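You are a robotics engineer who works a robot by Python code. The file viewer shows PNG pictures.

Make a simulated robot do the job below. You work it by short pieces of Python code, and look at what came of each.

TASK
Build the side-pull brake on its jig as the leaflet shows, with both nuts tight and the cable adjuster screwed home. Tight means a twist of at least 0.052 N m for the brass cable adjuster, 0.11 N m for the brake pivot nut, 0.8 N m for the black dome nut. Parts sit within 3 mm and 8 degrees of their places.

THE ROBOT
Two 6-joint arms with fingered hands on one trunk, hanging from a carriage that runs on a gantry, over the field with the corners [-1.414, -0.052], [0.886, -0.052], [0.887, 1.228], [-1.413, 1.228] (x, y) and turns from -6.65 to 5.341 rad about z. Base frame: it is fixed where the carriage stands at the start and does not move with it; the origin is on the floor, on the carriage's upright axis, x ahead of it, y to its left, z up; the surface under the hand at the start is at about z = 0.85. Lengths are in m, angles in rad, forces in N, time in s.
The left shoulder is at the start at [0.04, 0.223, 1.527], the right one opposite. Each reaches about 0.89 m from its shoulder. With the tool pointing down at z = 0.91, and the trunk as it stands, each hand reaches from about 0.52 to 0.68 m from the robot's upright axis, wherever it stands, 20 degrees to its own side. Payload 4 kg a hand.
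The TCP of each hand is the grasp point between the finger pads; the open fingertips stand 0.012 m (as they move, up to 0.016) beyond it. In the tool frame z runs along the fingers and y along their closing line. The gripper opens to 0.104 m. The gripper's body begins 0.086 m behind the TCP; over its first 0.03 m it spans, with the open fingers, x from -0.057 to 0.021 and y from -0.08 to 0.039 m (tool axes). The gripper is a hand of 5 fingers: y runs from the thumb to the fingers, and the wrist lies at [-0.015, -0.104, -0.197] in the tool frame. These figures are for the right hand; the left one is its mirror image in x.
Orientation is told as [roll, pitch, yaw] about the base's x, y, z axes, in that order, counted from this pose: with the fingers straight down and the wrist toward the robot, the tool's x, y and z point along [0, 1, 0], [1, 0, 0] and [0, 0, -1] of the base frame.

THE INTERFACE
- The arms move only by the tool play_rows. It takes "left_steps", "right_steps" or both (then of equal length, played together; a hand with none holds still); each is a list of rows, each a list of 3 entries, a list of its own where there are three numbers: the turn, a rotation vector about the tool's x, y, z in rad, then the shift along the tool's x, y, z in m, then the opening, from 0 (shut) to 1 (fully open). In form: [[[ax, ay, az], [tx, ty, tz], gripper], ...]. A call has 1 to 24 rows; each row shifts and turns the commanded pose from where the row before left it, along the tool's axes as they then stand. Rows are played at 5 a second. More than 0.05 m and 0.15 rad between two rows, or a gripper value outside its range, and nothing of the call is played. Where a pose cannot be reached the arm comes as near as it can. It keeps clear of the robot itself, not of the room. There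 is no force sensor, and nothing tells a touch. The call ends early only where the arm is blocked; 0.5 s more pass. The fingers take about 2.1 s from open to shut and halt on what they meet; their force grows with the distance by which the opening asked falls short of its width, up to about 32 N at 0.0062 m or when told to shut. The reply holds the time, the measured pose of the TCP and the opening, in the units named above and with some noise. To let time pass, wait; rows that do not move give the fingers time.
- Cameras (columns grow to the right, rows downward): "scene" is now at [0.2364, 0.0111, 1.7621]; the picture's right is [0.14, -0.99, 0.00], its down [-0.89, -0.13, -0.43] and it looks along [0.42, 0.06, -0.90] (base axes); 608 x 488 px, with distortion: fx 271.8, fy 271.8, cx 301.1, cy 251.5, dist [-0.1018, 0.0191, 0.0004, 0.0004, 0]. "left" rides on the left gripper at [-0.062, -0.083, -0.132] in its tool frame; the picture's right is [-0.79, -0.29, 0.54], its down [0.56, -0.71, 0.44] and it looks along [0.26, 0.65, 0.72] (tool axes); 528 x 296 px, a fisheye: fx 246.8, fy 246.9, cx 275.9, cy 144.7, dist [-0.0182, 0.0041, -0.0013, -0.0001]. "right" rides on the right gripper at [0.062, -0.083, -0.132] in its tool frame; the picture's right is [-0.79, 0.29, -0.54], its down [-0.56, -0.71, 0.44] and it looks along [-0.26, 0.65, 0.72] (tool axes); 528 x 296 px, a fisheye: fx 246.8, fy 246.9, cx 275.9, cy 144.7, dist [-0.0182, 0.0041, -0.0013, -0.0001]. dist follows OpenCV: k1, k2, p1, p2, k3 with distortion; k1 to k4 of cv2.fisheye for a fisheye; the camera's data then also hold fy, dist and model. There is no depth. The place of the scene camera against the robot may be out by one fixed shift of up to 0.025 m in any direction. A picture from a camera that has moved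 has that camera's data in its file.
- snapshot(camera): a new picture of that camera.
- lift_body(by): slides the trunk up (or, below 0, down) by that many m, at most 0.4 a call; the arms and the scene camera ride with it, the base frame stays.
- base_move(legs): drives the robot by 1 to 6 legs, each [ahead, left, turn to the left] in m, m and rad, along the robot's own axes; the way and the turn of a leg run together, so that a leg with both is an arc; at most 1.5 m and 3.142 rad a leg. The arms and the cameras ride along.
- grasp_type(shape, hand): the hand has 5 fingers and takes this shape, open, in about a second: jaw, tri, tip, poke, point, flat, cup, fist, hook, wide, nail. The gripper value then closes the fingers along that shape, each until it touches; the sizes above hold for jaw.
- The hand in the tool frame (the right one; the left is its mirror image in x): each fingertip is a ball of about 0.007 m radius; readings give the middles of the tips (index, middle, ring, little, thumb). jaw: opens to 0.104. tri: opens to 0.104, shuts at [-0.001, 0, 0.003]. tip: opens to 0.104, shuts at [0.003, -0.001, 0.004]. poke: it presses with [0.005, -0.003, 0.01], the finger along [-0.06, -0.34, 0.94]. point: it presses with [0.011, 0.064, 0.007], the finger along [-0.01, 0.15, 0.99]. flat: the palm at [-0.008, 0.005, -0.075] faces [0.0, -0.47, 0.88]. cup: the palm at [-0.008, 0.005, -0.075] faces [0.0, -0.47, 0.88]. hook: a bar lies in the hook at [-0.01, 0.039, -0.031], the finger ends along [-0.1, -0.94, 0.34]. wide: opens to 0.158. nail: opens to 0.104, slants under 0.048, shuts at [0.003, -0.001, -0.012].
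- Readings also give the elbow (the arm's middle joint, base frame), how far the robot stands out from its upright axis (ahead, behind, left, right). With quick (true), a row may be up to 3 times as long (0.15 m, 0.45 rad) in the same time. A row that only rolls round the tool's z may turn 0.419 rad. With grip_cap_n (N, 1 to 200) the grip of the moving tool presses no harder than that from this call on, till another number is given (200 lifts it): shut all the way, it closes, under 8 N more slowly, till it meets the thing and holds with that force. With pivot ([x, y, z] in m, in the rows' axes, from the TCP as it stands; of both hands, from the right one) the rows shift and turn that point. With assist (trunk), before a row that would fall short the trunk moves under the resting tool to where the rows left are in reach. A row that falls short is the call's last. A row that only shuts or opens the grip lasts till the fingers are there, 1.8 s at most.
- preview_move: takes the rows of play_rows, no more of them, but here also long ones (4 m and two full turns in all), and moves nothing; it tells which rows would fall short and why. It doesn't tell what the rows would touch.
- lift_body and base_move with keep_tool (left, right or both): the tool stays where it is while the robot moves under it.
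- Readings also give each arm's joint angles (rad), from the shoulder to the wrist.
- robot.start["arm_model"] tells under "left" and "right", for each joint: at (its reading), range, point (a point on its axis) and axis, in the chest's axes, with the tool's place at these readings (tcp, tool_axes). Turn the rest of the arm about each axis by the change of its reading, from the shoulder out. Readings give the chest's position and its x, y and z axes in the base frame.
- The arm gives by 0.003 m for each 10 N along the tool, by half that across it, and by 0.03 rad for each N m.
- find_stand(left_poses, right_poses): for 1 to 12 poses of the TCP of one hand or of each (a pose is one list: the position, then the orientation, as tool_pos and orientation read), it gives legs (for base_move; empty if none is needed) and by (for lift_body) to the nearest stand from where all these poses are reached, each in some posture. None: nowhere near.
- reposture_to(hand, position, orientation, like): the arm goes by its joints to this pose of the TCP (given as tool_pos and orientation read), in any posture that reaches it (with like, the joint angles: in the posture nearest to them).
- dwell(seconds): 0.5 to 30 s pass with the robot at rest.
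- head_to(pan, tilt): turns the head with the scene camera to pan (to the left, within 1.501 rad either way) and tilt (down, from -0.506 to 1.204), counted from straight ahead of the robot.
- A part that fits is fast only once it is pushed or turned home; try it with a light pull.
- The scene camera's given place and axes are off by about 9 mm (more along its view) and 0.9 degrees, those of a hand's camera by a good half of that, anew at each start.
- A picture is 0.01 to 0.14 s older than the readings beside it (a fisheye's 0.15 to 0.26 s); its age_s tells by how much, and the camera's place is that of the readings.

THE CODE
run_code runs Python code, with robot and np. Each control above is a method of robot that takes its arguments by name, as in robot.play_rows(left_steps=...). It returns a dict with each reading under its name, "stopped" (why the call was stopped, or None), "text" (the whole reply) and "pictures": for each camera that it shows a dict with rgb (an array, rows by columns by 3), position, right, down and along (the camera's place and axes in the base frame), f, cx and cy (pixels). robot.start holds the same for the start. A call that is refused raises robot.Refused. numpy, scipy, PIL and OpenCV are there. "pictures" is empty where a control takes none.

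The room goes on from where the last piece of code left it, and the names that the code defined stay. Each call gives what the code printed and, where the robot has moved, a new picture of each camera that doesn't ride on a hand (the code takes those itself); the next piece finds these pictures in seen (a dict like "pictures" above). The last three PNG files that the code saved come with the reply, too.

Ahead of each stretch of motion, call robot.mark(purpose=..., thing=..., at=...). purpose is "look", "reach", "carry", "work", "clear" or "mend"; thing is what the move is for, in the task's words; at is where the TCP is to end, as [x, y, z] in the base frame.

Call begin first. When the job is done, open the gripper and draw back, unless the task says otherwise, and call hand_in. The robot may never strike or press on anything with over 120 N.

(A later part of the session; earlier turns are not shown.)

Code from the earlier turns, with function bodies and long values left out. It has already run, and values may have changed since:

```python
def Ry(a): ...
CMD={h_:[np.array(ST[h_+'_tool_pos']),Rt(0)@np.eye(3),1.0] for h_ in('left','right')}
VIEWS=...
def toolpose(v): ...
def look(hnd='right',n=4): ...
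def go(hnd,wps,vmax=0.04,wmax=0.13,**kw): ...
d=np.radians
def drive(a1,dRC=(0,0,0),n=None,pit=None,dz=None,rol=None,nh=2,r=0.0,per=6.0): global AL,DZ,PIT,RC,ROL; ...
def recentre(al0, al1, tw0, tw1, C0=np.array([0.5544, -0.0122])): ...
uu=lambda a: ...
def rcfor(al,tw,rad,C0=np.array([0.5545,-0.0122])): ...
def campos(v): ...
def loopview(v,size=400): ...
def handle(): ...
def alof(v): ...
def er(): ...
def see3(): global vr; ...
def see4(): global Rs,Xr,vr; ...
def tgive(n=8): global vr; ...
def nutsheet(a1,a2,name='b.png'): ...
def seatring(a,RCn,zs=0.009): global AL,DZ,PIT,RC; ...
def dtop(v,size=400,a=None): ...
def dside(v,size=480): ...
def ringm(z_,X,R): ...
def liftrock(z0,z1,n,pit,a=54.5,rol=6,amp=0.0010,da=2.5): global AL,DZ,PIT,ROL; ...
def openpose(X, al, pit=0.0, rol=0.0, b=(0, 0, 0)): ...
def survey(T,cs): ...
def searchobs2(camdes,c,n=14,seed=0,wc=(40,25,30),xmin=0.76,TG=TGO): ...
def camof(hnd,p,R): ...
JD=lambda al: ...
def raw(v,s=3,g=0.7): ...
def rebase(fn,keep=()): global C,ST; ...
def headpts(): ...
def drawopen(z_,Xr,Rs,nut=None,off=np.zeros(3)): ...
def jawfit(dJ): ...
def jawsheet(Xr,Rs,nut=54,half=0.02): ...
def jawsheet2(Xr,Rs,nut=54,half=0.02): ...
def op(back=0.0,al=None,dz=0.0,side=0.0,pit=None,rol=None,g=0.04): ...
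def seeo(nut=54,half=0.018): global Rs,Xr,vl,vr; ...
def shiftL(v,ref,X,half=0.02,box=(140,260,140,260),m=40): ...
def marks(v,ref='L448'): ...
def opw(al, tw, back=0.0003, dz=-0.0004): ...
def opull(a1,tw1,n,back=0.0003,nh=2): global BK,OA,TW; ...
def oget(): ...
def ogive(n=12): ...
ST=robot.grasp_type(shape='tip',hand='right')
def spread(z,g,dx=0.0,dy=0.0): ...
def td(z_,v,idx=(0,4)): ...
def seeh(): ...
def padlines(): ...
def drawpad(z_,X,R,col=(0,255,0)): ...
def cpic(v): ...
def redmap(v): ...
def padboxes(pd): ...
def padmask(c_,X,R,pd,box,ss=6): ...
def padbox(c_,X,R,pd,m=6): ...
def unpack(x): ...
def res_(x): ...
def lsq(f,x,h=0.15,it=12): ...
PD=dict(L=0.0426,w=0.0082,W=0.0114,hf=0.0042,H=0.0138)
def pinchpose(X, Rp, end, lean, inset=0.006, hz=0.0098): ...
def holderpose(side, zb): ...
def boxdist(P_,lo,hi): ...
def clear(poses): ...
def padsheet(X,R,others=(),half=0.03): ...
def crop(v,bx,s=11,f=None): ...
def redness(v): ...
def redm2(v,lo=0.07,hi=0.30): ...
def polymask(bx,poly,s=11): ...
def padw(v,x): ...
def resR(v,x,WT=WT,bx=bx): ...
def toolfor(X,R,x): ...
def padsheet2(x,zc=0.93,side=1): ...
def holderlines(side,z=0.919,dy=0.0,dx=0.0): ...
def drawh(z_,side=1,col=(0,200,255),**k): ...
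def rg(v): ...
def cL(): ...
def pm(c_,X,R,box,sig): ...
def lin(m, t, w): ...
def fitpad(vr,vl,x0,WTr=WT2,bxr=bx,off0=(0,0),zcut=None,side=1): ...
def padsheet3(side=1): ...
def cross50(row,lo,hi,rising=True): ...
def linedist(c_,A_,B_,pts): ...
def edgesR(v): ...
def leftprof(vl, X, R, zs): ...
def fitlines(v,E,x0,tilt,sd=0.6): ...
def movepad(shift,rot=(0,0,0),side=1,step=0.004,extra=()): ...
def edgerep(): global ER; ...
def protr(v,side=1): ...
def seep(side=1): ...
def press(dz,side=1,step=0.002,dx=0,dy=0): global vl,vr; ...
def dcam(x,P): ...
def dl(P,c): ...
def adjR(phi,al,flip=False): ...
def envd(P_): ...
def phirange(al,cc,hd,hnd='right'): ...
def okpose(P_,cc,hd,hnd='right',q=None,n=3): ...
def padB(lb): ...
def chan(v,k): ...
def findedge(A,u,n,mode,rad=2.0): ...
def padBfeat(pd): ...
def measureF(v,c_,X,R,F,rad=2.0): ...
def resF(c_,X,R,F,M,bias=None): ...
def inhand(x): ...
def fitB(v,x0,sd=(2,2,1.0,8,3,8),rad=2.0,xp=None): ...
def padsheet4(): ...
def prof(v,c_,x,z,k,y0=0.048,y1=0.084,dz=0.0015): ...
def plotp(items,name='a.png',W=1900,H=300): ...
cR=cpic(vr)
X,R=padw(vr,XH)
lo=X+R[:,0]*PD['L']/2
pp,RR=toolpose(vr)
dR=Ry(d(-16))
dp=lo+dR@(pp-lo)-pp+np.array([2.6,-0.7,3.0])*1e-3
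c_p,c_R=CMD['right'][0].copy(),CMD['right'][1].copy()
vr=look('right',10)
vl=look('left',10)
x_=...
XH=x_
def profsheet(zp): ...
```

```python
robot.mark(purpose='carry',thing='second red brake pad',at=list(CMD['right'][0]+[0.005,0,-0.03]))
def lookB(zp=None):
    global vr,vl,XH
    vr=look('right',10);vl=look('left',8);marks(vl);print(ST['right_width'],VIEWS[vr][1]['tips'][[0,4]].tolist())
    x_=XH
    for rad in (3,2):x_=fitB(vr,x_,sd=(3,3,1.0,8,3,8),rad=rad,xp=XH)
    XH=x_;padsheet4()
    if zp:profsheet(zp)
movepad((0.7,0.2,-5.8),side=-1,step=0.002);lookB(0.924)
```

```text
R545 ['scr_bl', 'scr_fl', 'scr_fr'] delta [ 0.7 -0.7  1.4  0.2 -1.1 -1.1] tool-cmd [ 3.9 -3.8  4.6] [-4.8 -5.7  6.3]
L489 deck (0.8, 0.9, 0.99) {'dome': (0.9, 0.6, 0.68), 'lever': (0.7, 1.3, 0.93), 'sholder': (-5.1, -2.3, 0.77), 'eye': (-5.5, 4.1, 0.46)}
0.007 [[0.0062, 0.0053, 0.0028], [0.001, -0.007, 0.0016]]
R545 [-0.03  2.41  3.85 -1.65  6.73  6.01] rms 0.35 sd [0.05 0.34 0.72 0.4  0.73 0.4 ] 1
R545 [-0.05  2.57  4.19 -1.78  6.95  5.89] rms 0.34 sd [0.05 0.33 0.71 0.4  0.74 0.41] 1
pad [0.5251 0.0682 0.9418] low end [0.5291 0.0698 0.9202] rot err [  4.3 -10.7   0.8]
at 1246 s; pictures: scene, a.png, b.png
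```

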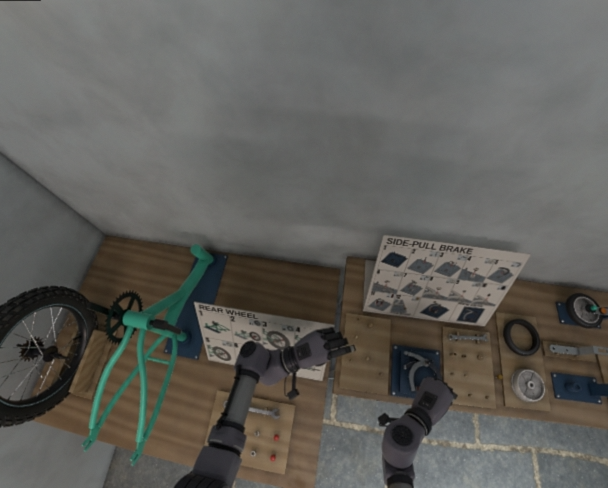

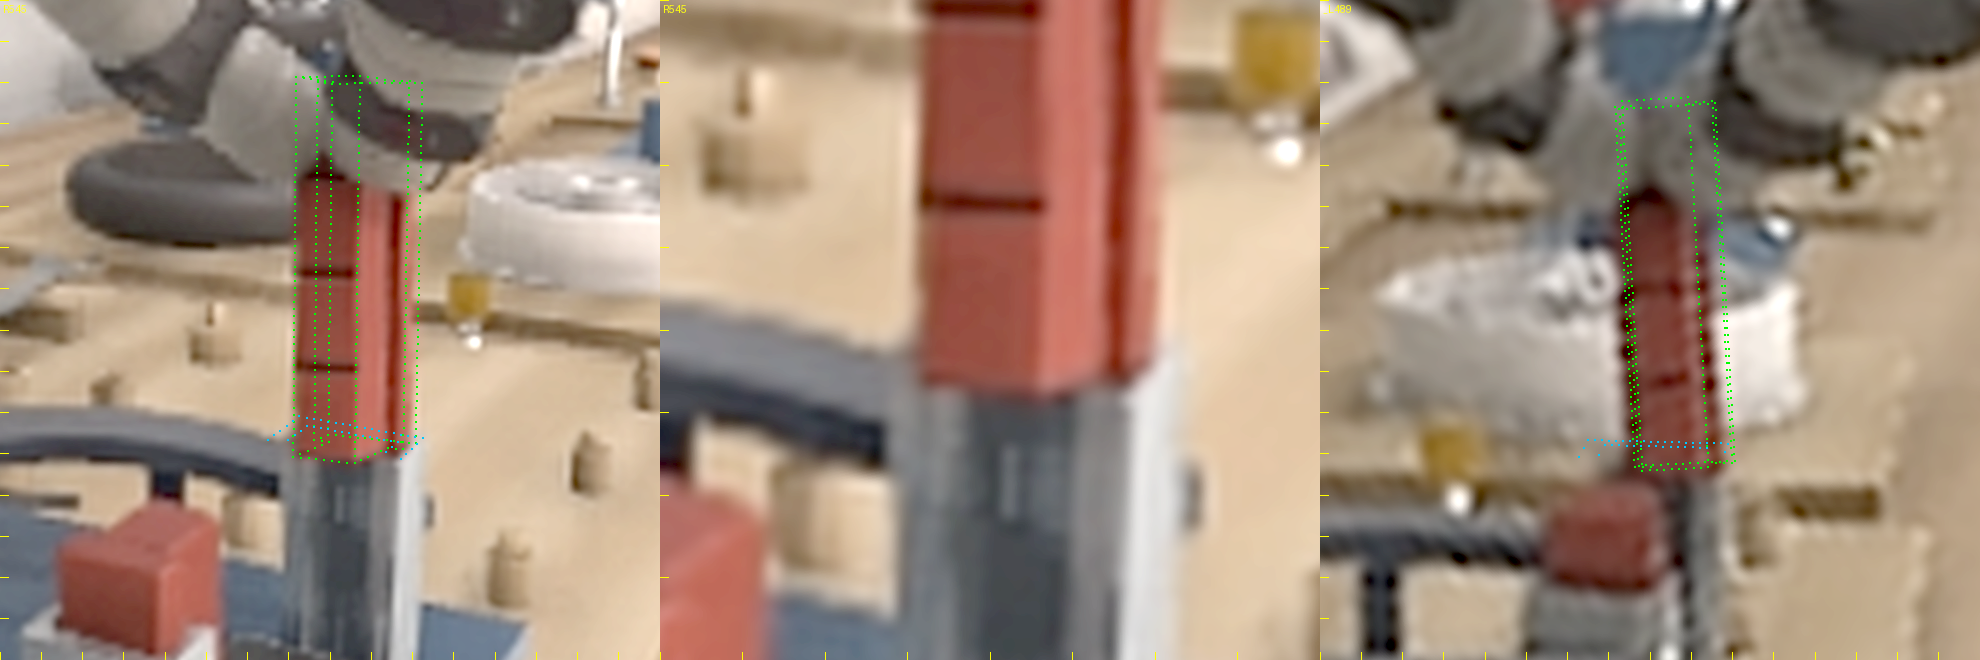

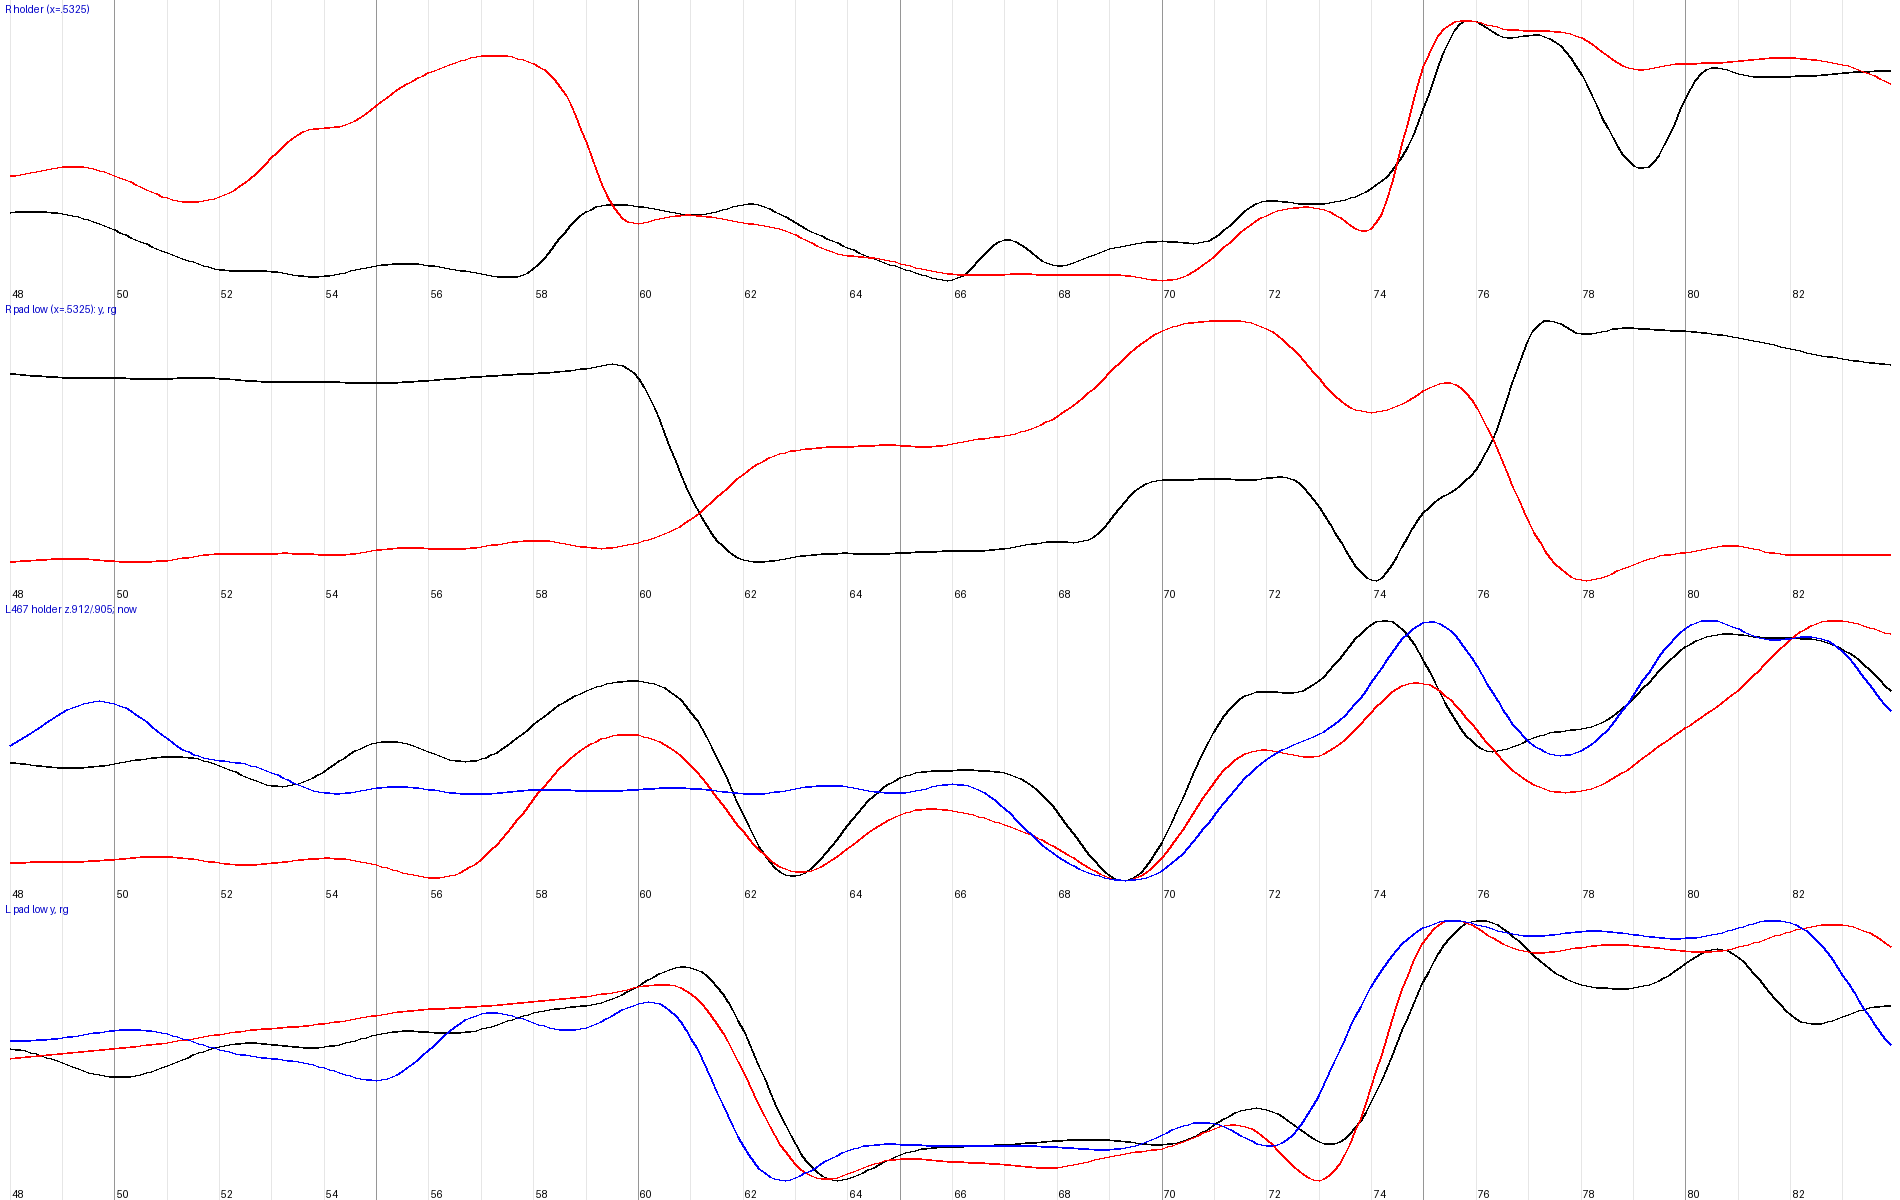

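```python
movepad((-2.8,-2.2,-1.3),side=-1,step=0.002,extra=[(CMD['right'][0]+np.array([-3.2,-2.3,-3.0])*1e-3,None,None)]);lookB()
```

```text
R546 ['scr_bl', 'scr_fl'] delta [ 0.7 -0.9  1.1  0.7 -1.1 -0.9] tool-cmd [ 3.4 -4.6  5.8] [-7.6 -5.8  5.6]
L490 deck (0.9, 0.7, 0.99) {'dome': (0.8, 0.9, 0.65), 'lever': (0.8, 1.4, 0.95), 'sholder': (-4.8, -2.2, 0.77), 'eye': (-5.6, 3.8, 0.43)}
0.0058 [[0.0062, 0.0053, 0.0028], [0.0002, -0.0061, 0.0016]]
R546 [-1.11  1.57  2.41 -1.68 -1.59 13.25] rms 0.29 sd [0.05 0.18 0.36 0.42 0.48 0.39] 0
R546 [-1.14  1.62  2.41 -1.63 -1.39 13.06] rms 0.27 sd [0.05 0.18 0.35 0.39 0.49 0.36] 0
pad [0.5219 0.0662 0.9398] low end [0.5289 0.0705 0.9194] rot err [ 11.2 -19.1   1.9]
at 1247 s; pictures: scene, a.png
```

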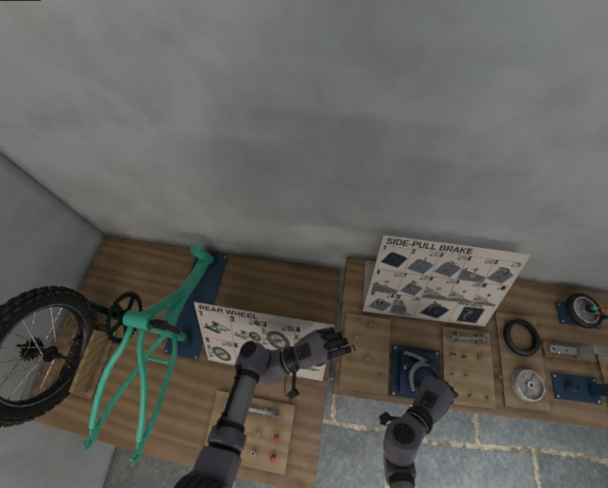

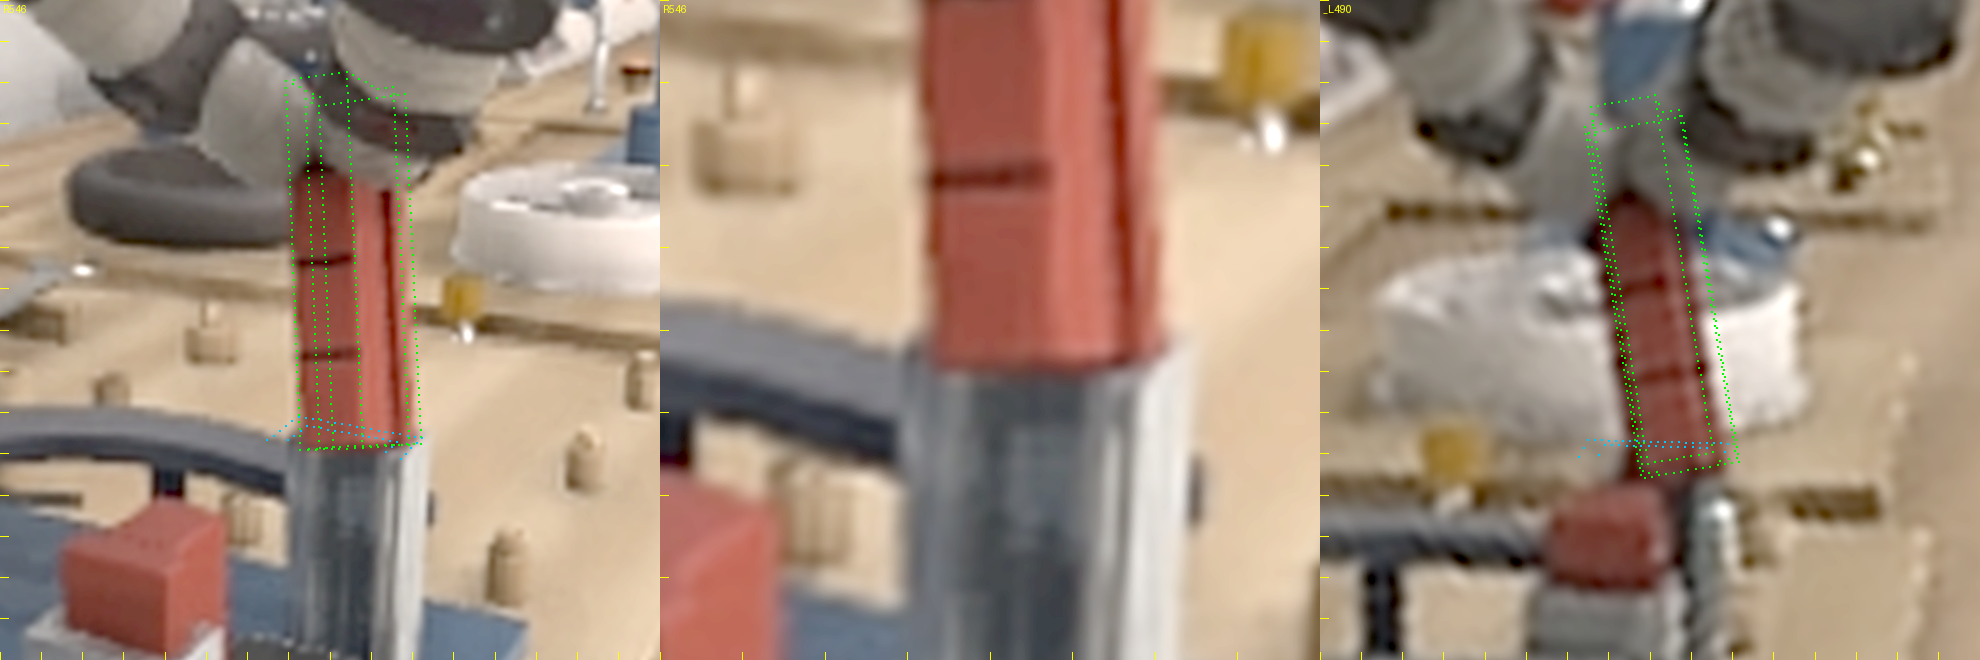

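```python
go('right',[(CMD['right'][0]+np.array([0,0,2.2])*1e-3,None,None),(None,None,None)],quiet=True);lookB(0.924)
```

```text
R547 ['scr_bl', 'scr_fl', 'scr_fr'] delta [ 0.4 -0.4  1.  -0.1 -1.3 -0.9] tool-cmd [ 3.4 -4.3  3.6] [-7.6 -7.9  6.9]
L491 deck (0.8, 0.9, 0.99) {'dome': (0.8, 0.9, 0.65), 'lever': (0.9, 1.3, 0.94), 'sholder': (-5.0, -2.2, 0.79), 'eye': (-5.5, 4.0, 0.44)}
0.0058 [[0.0062, 0.0053, 0.0028], [0.0002, -0.0061, 0.0016]]
R547 [-1.    1.48  2.03 -1.95 -0.16 11.67] rms 0.22 sd [0.06 0.21 0.44 0.35 0.62 0.35] 0
R547 [-1.01  1.51  2.03 -1.89 -0.2  11.61] rms 0.22 sd [0.06 0.21 0.43 0.36 0.62 0.35] 0
pad [0.5212 0.066  0.9395] low end [0.5279 0.0697 0.9189] rot err [  9.7 -18.    2. ]
at 1248 s; pictures: scene, a.png, b.png
```

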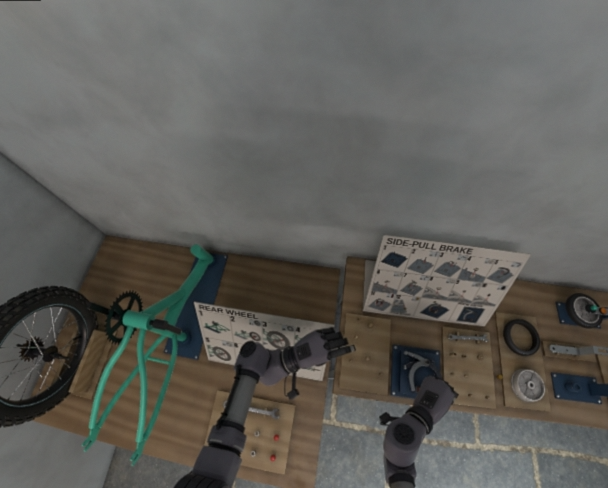

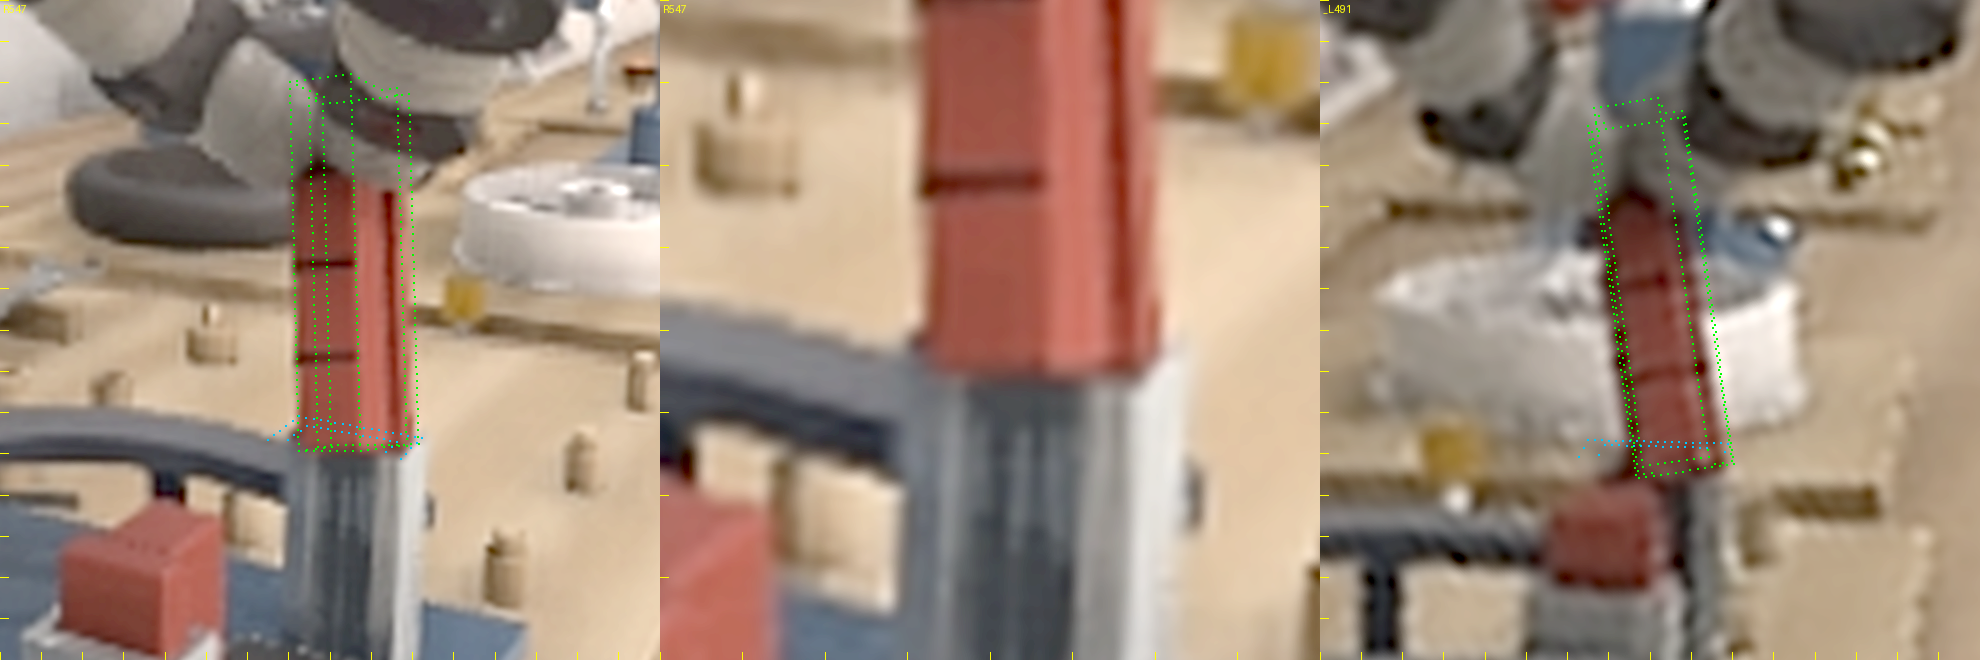

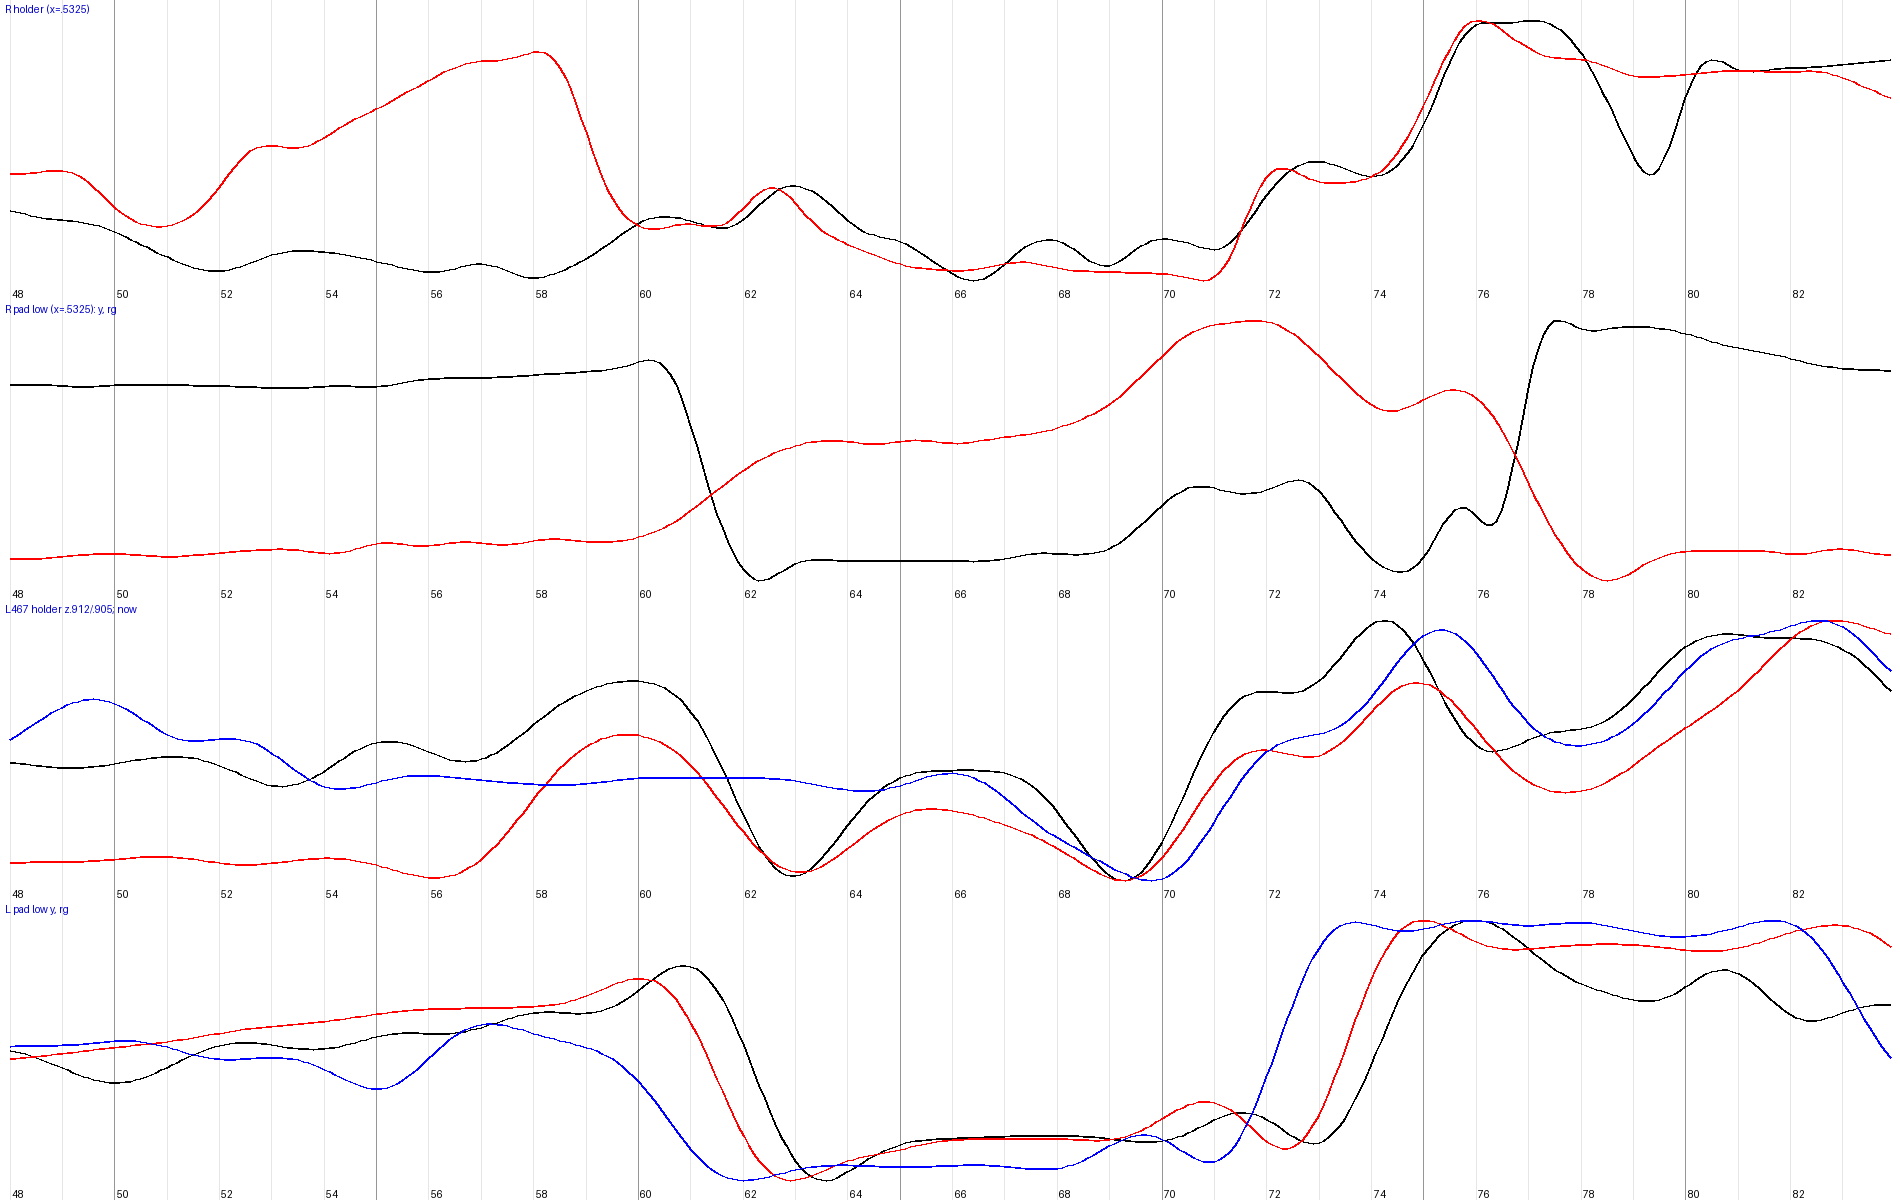

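```python
go('right',[(CMD['right'][0]+np.array([0,0,1.3])*1e-3,None,None)],quiet=True)
movepad((-0.6,-2.2,0),(-3,4,-1.5),side=-1,step=0.002);lookB(0.925)
```

```text
R548 ['scr_fl'] delta [ 0.2 -0.9  0.3  1.   0.1 -0.5] tool-cmd [ 3.9 -2.9  5.8] [-4.7 -4.8  3.3]
L492 deck (0.7, 0.9, 0.99) {'dome': (0.9, 0.4, 0.71), 'lever': (0.8, 1.3, 0.95), 'sholder': (-5.0, -2.3, 0.77), 'eye': (-5.4, 4.0, 0.46)}
0.0058 [[0.0062, 0.0053, 0.0028], [0.0002, -0.0061, 0.0016]]
R548 [-0.37  1.75  2.31 -2.08  2.13 12.56] rms 0.24 sd [0.06 0.25 0.51 0.4  0.55 0.34] 2
R548 [-0.38  1.8   2.37 -2.05  2.18 12.49] rms 0.24 sd [0.06 0.24 0.49 0.4  0.55 0.34] 2
pad [0.5222 0.0669 0.9434] low end [0.5265 0.0698 0.922 ] rot err [  7.6 -11.5   0.5]
at 1249 s; pictures: scene, a.png, b.png
```

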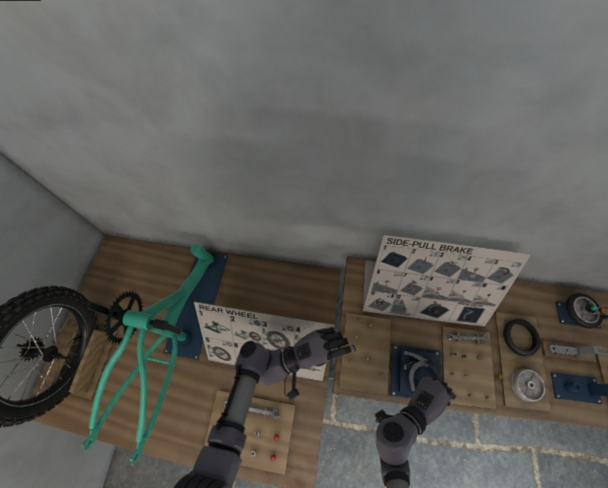

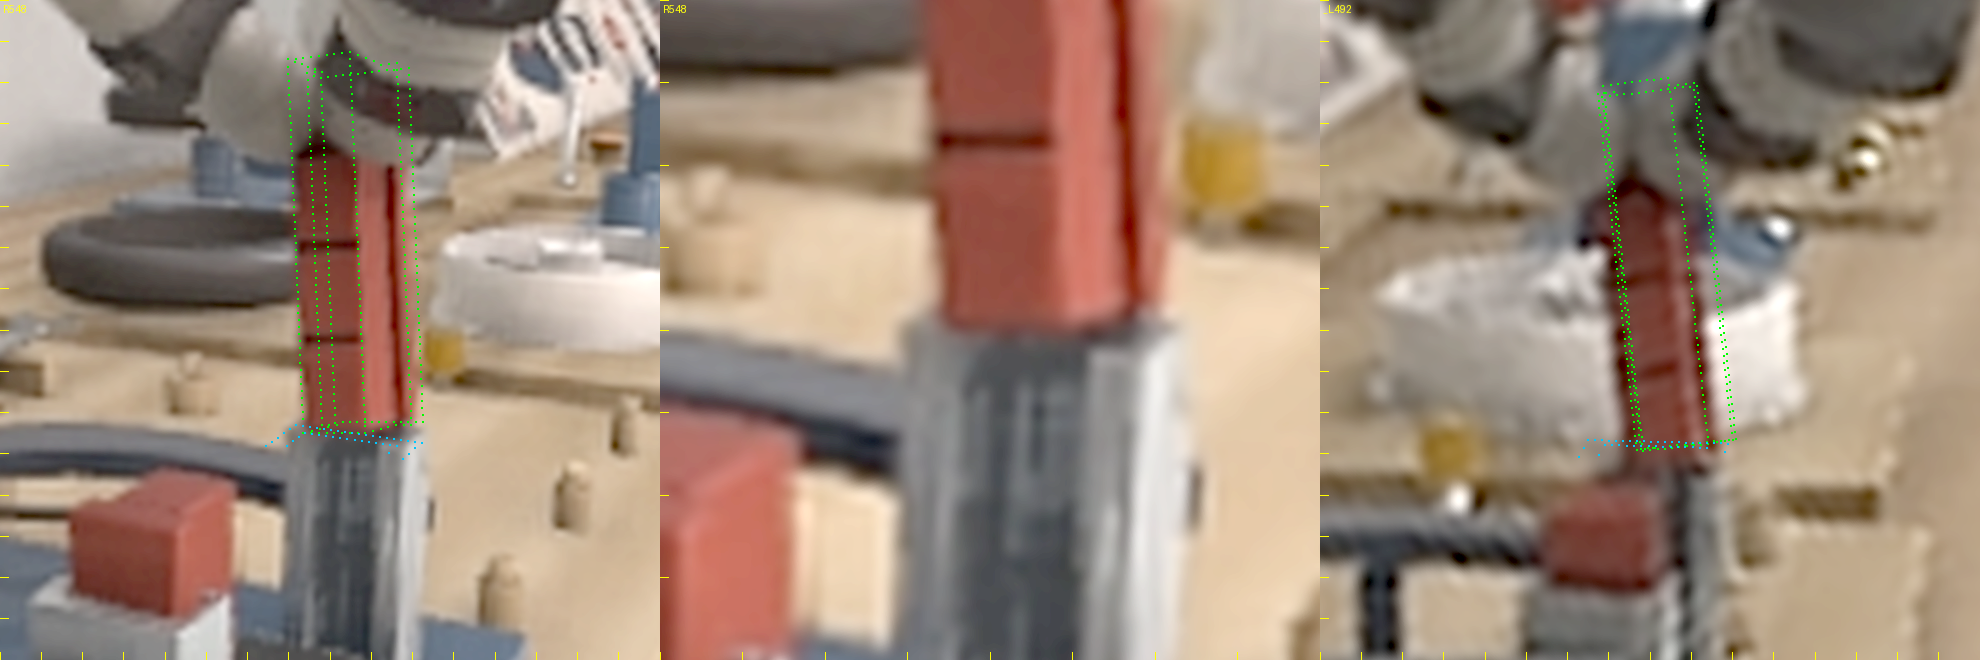

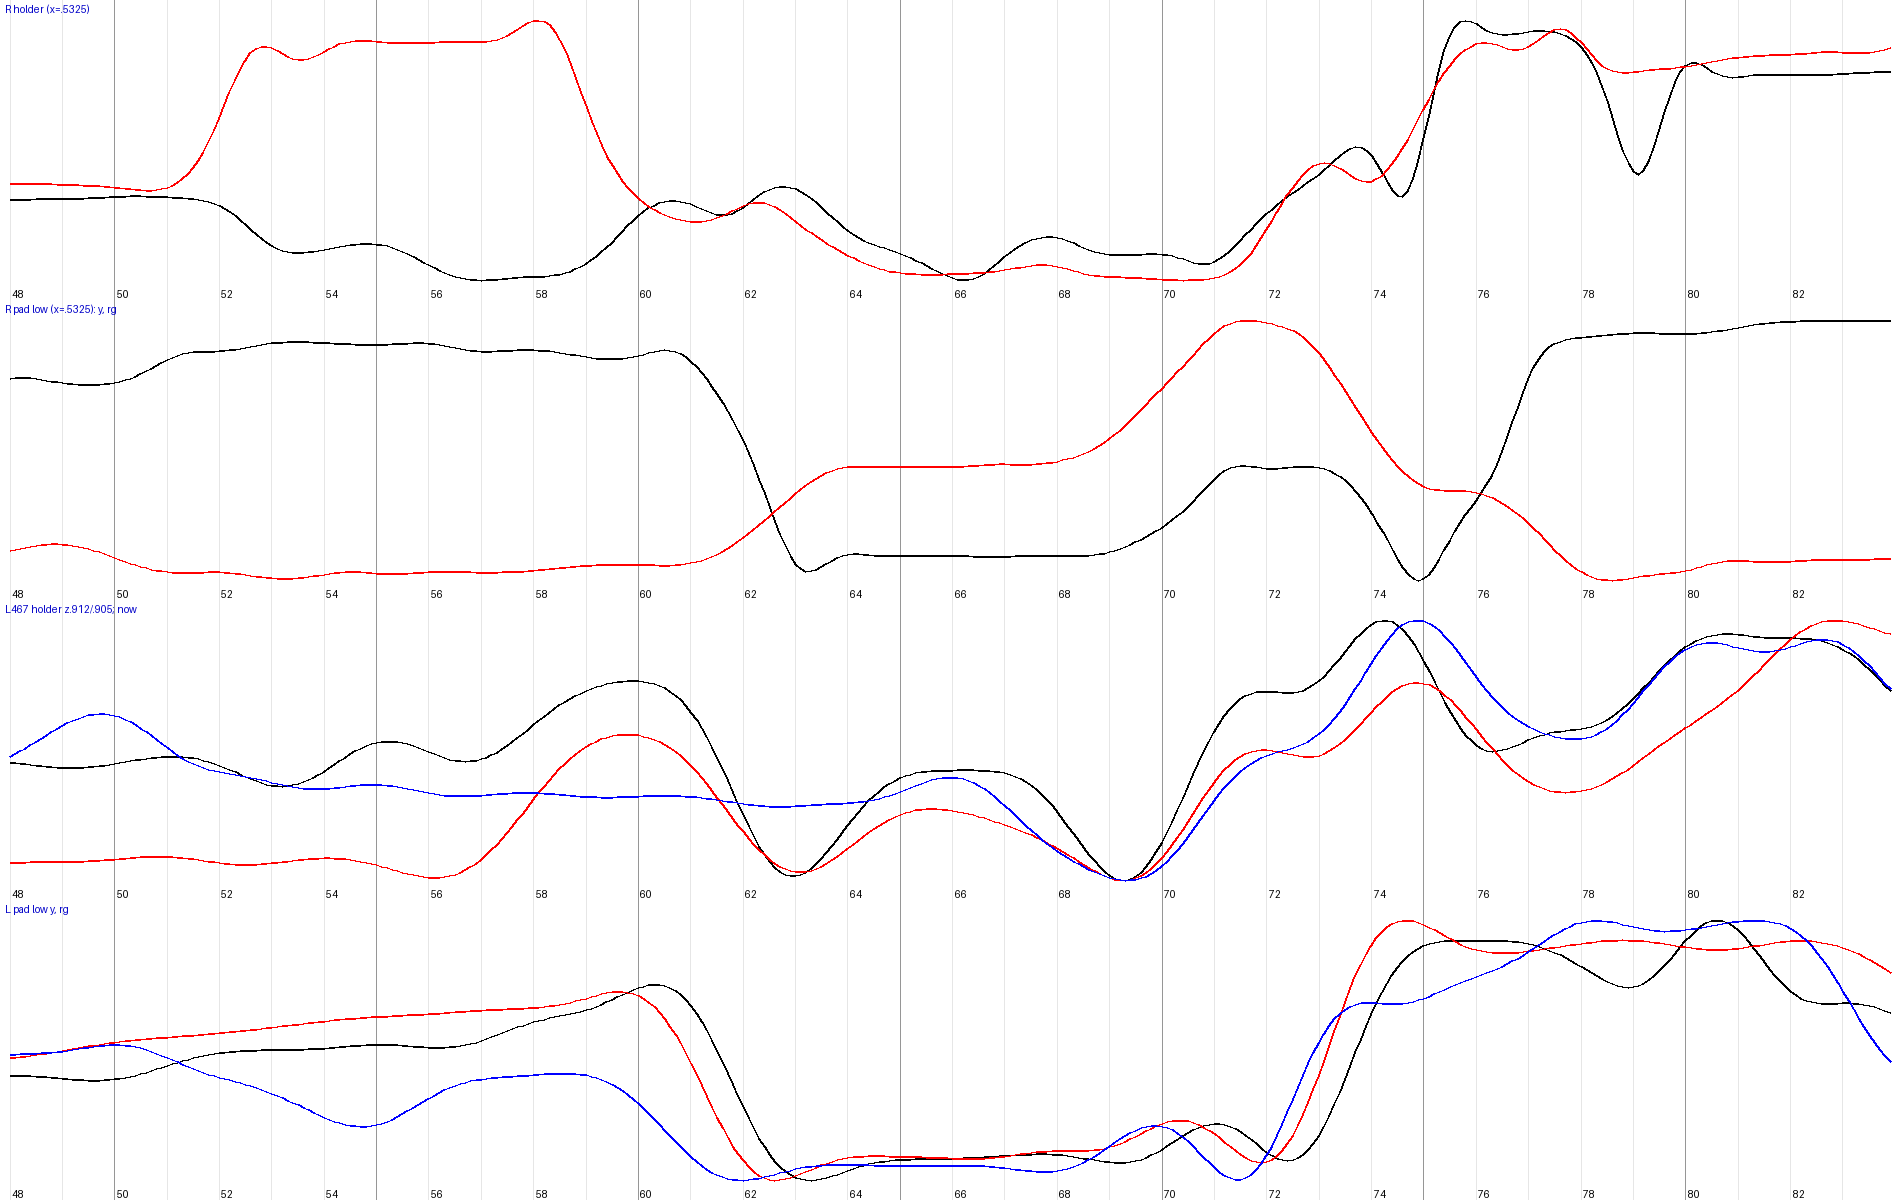

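```python
def latsheet(zp):
    cR=cpic(vr)
    plotp([('R holder (x=.5325)',[prof(vr,cR,0.5325,0.912,'y'),prof(vr,cR,0.5325,0.905,'y')]),('R pad low (x=.5325): y',[prof(vr,cR,0.5325,zp,'y',dz=0.0007),prof(vr,cR,0.5325,zp+0.005,'y',dz=0.002)]),
 ('L pad low y',[prof(vl,cL(),0.5325,zp,'y',dz=0.0007),prof(vl,cL(),0.5325,zp+0.004,'y',dz=0.002),prof(vl,cL(),0.5325,0.912,'y')])],'b.png',H=220)
movepad((2.7,-0.6,-0.3),(0,-6,0),side=-1,step=0.002);lookB();latsheet(0.925)
```

```text
R549 ['scr_fl', 'scr_fr'] delta [ 0.2 -0.5  0.1 -0.3  0.1 -0.5] tool-cmd [ 3.6 -3.2  4.6] [-6.4  0.7  2.3]
L493 deck (0.2, 0.9, 0.99) {'dome': (0.9, 0.6, 0.75), 'lever': (0.8, 1.3, 0.95), 'sholder': (-5.0, -2.3, 0.79), 'eye': (-5.4, 3.9, 0.39)}
0.0057 [[0.0062, 0.0053, 0.0028], [0.0002, -0.0061, 0.0016]]
R549 [-0.42  1.84  2.24 -2.27  2.84 12.12] rms 0.23 sd [0.06 0.26 0.53 0.38 0.58 0.36] 2
R549 [-0.42  1.84  2.22 -2.3   2.85 12.11] rms 0.21 sd [0.06 0.26 0.53 0.38 0.58 0.36] 2
pad [0.5219 0.0659 0.9414] low end [0.5281 0.0686 0.9205] rot err [  7.1 -16.5   1. ]
at 1250 s; pictures: scene, a.png, b.png
```

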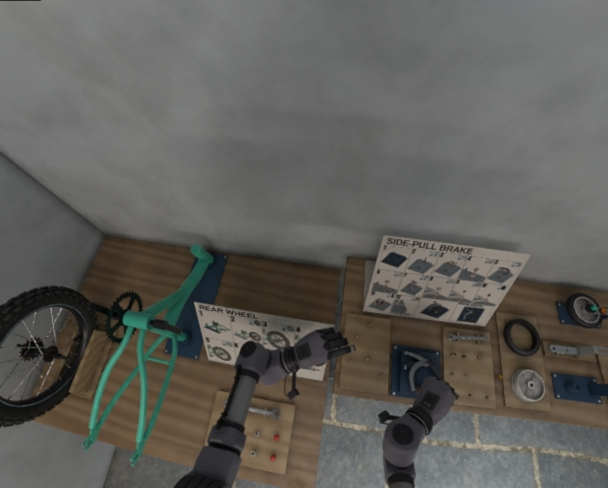

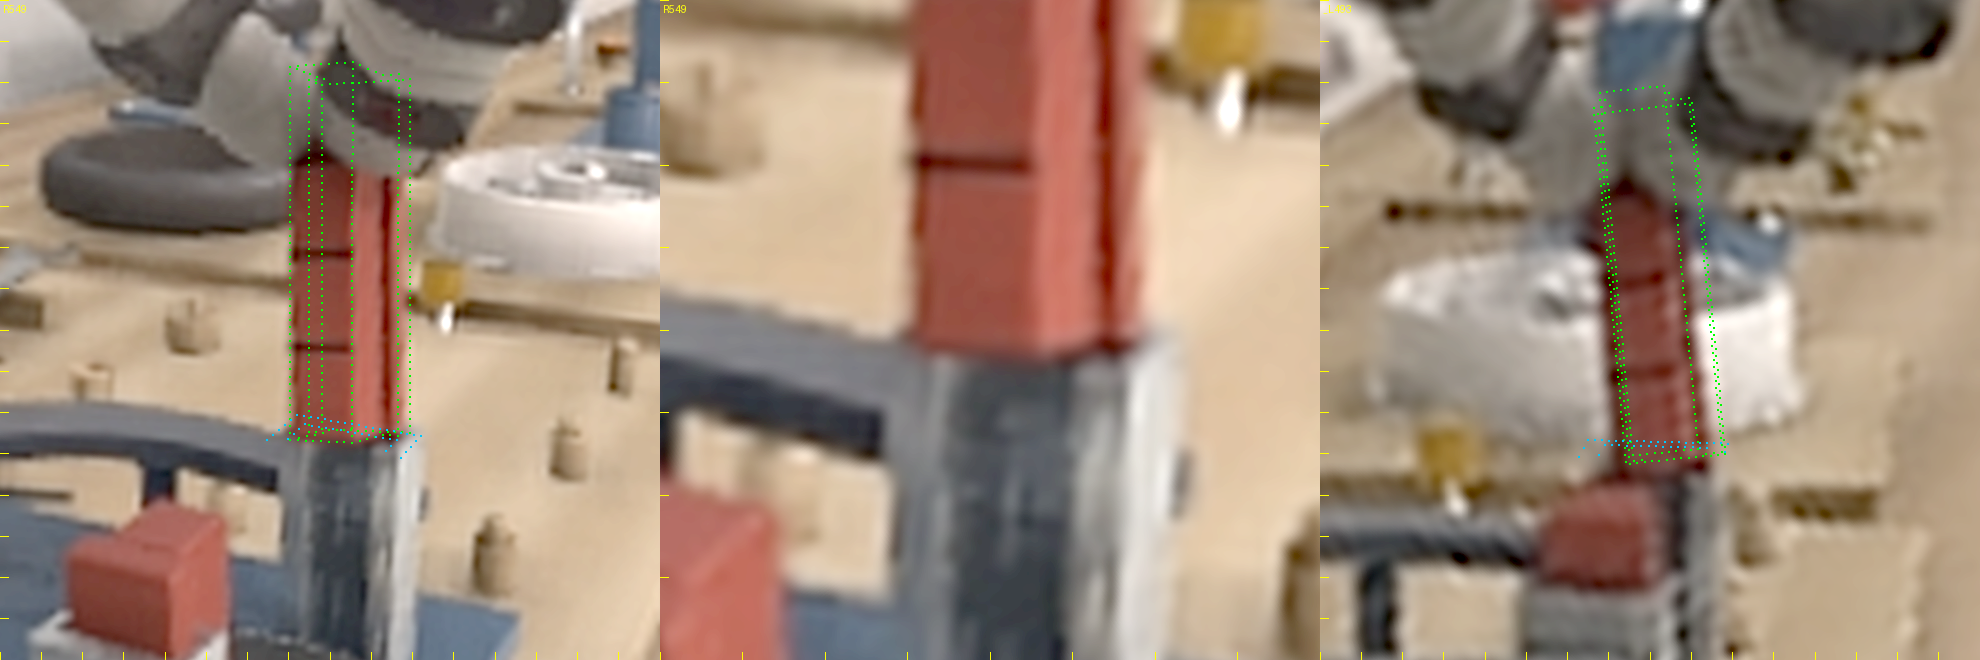

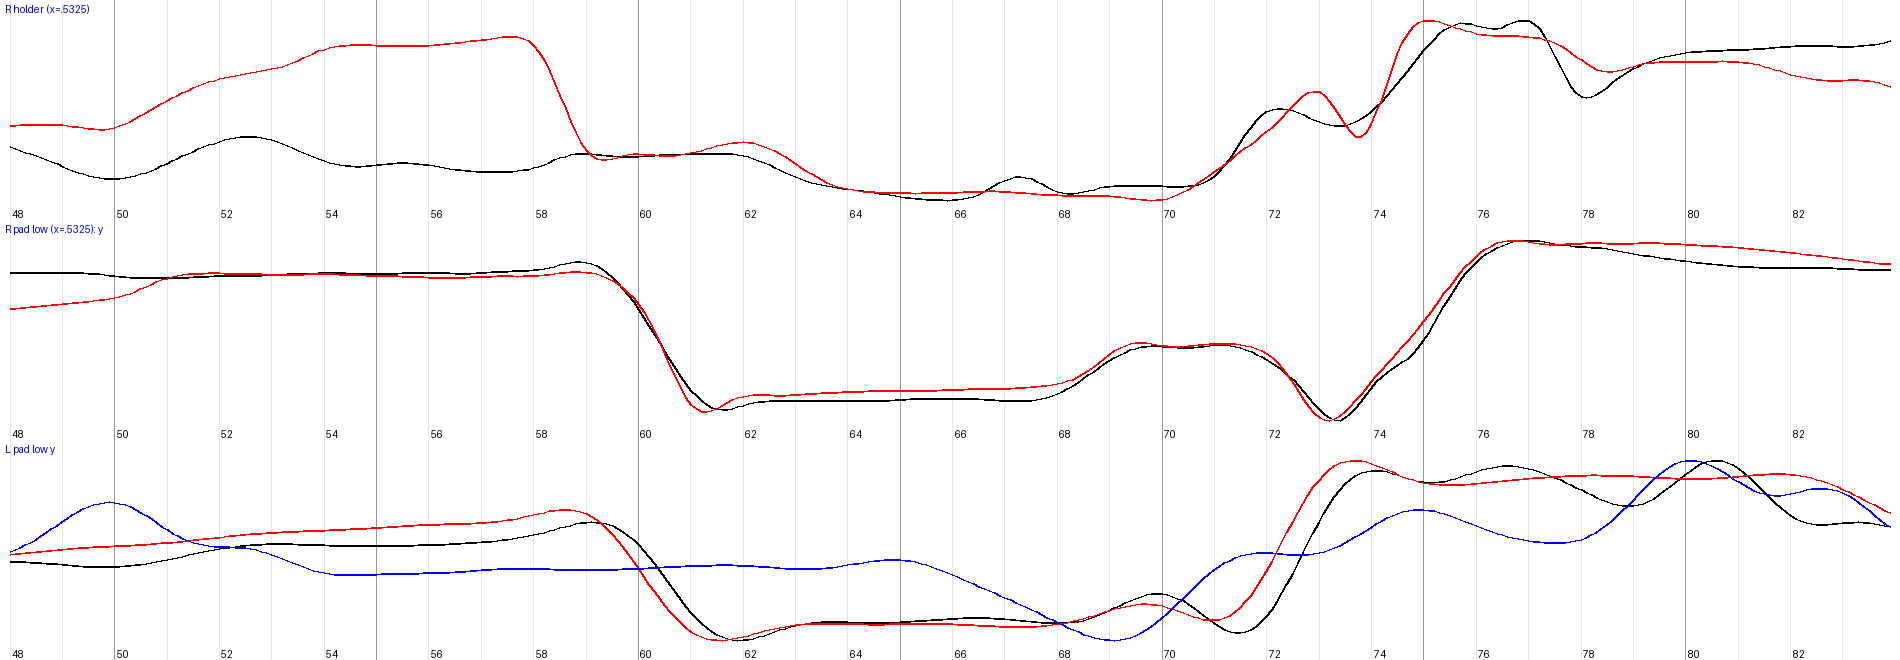

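```python
go('right',[(CMD['right'][0]+np.array([0,-0.3,-1.6])*1e-3,None,None),(None,None,None),(None,None,None)],quiet=True);lookB();latsheet(0.925)
```

```text
R550 ['scr_fl', 'scr_fr'] delta [-0.4 -0.9  1.   0.2 -0.6 -0.6] tool-cmd [ 3.4 -3.4  5.3] [-5.8  0.   1. ]
L494 deck (0.7, 0.9, 0.99) {'dome': (1.2, 0.2, 0.71), 'lever': (0.8, 1.3, 0.94), 'sholder': (-5.0, -2.3, 0.77), 'eye': (-5.5, 3.7, 0.47)}
0.0065 [[0.0062, 0.0053, 0.0028], [-0.0019, -0.0062, 0.0004]]
R550 [-0.51  2.28  3.36 -0.24  3.89 12.04] rms 0.32 sd [0.07 0.29 0.62 0.42 0.57 0.38] 0
R550 [-0.48  2.23  3.3  -0.25  3.77 12.18] rms 0.31 sd [0.07 0.29 0.62 0.42 0.57 0.37] 0
pad [0.5225 0.0662 0.9411] low end [0.5285 0.069  0.9201] rot err [  7.6 -15.7  -1.1]
at 1250 s; pictures: scene, a.png, b.png
```

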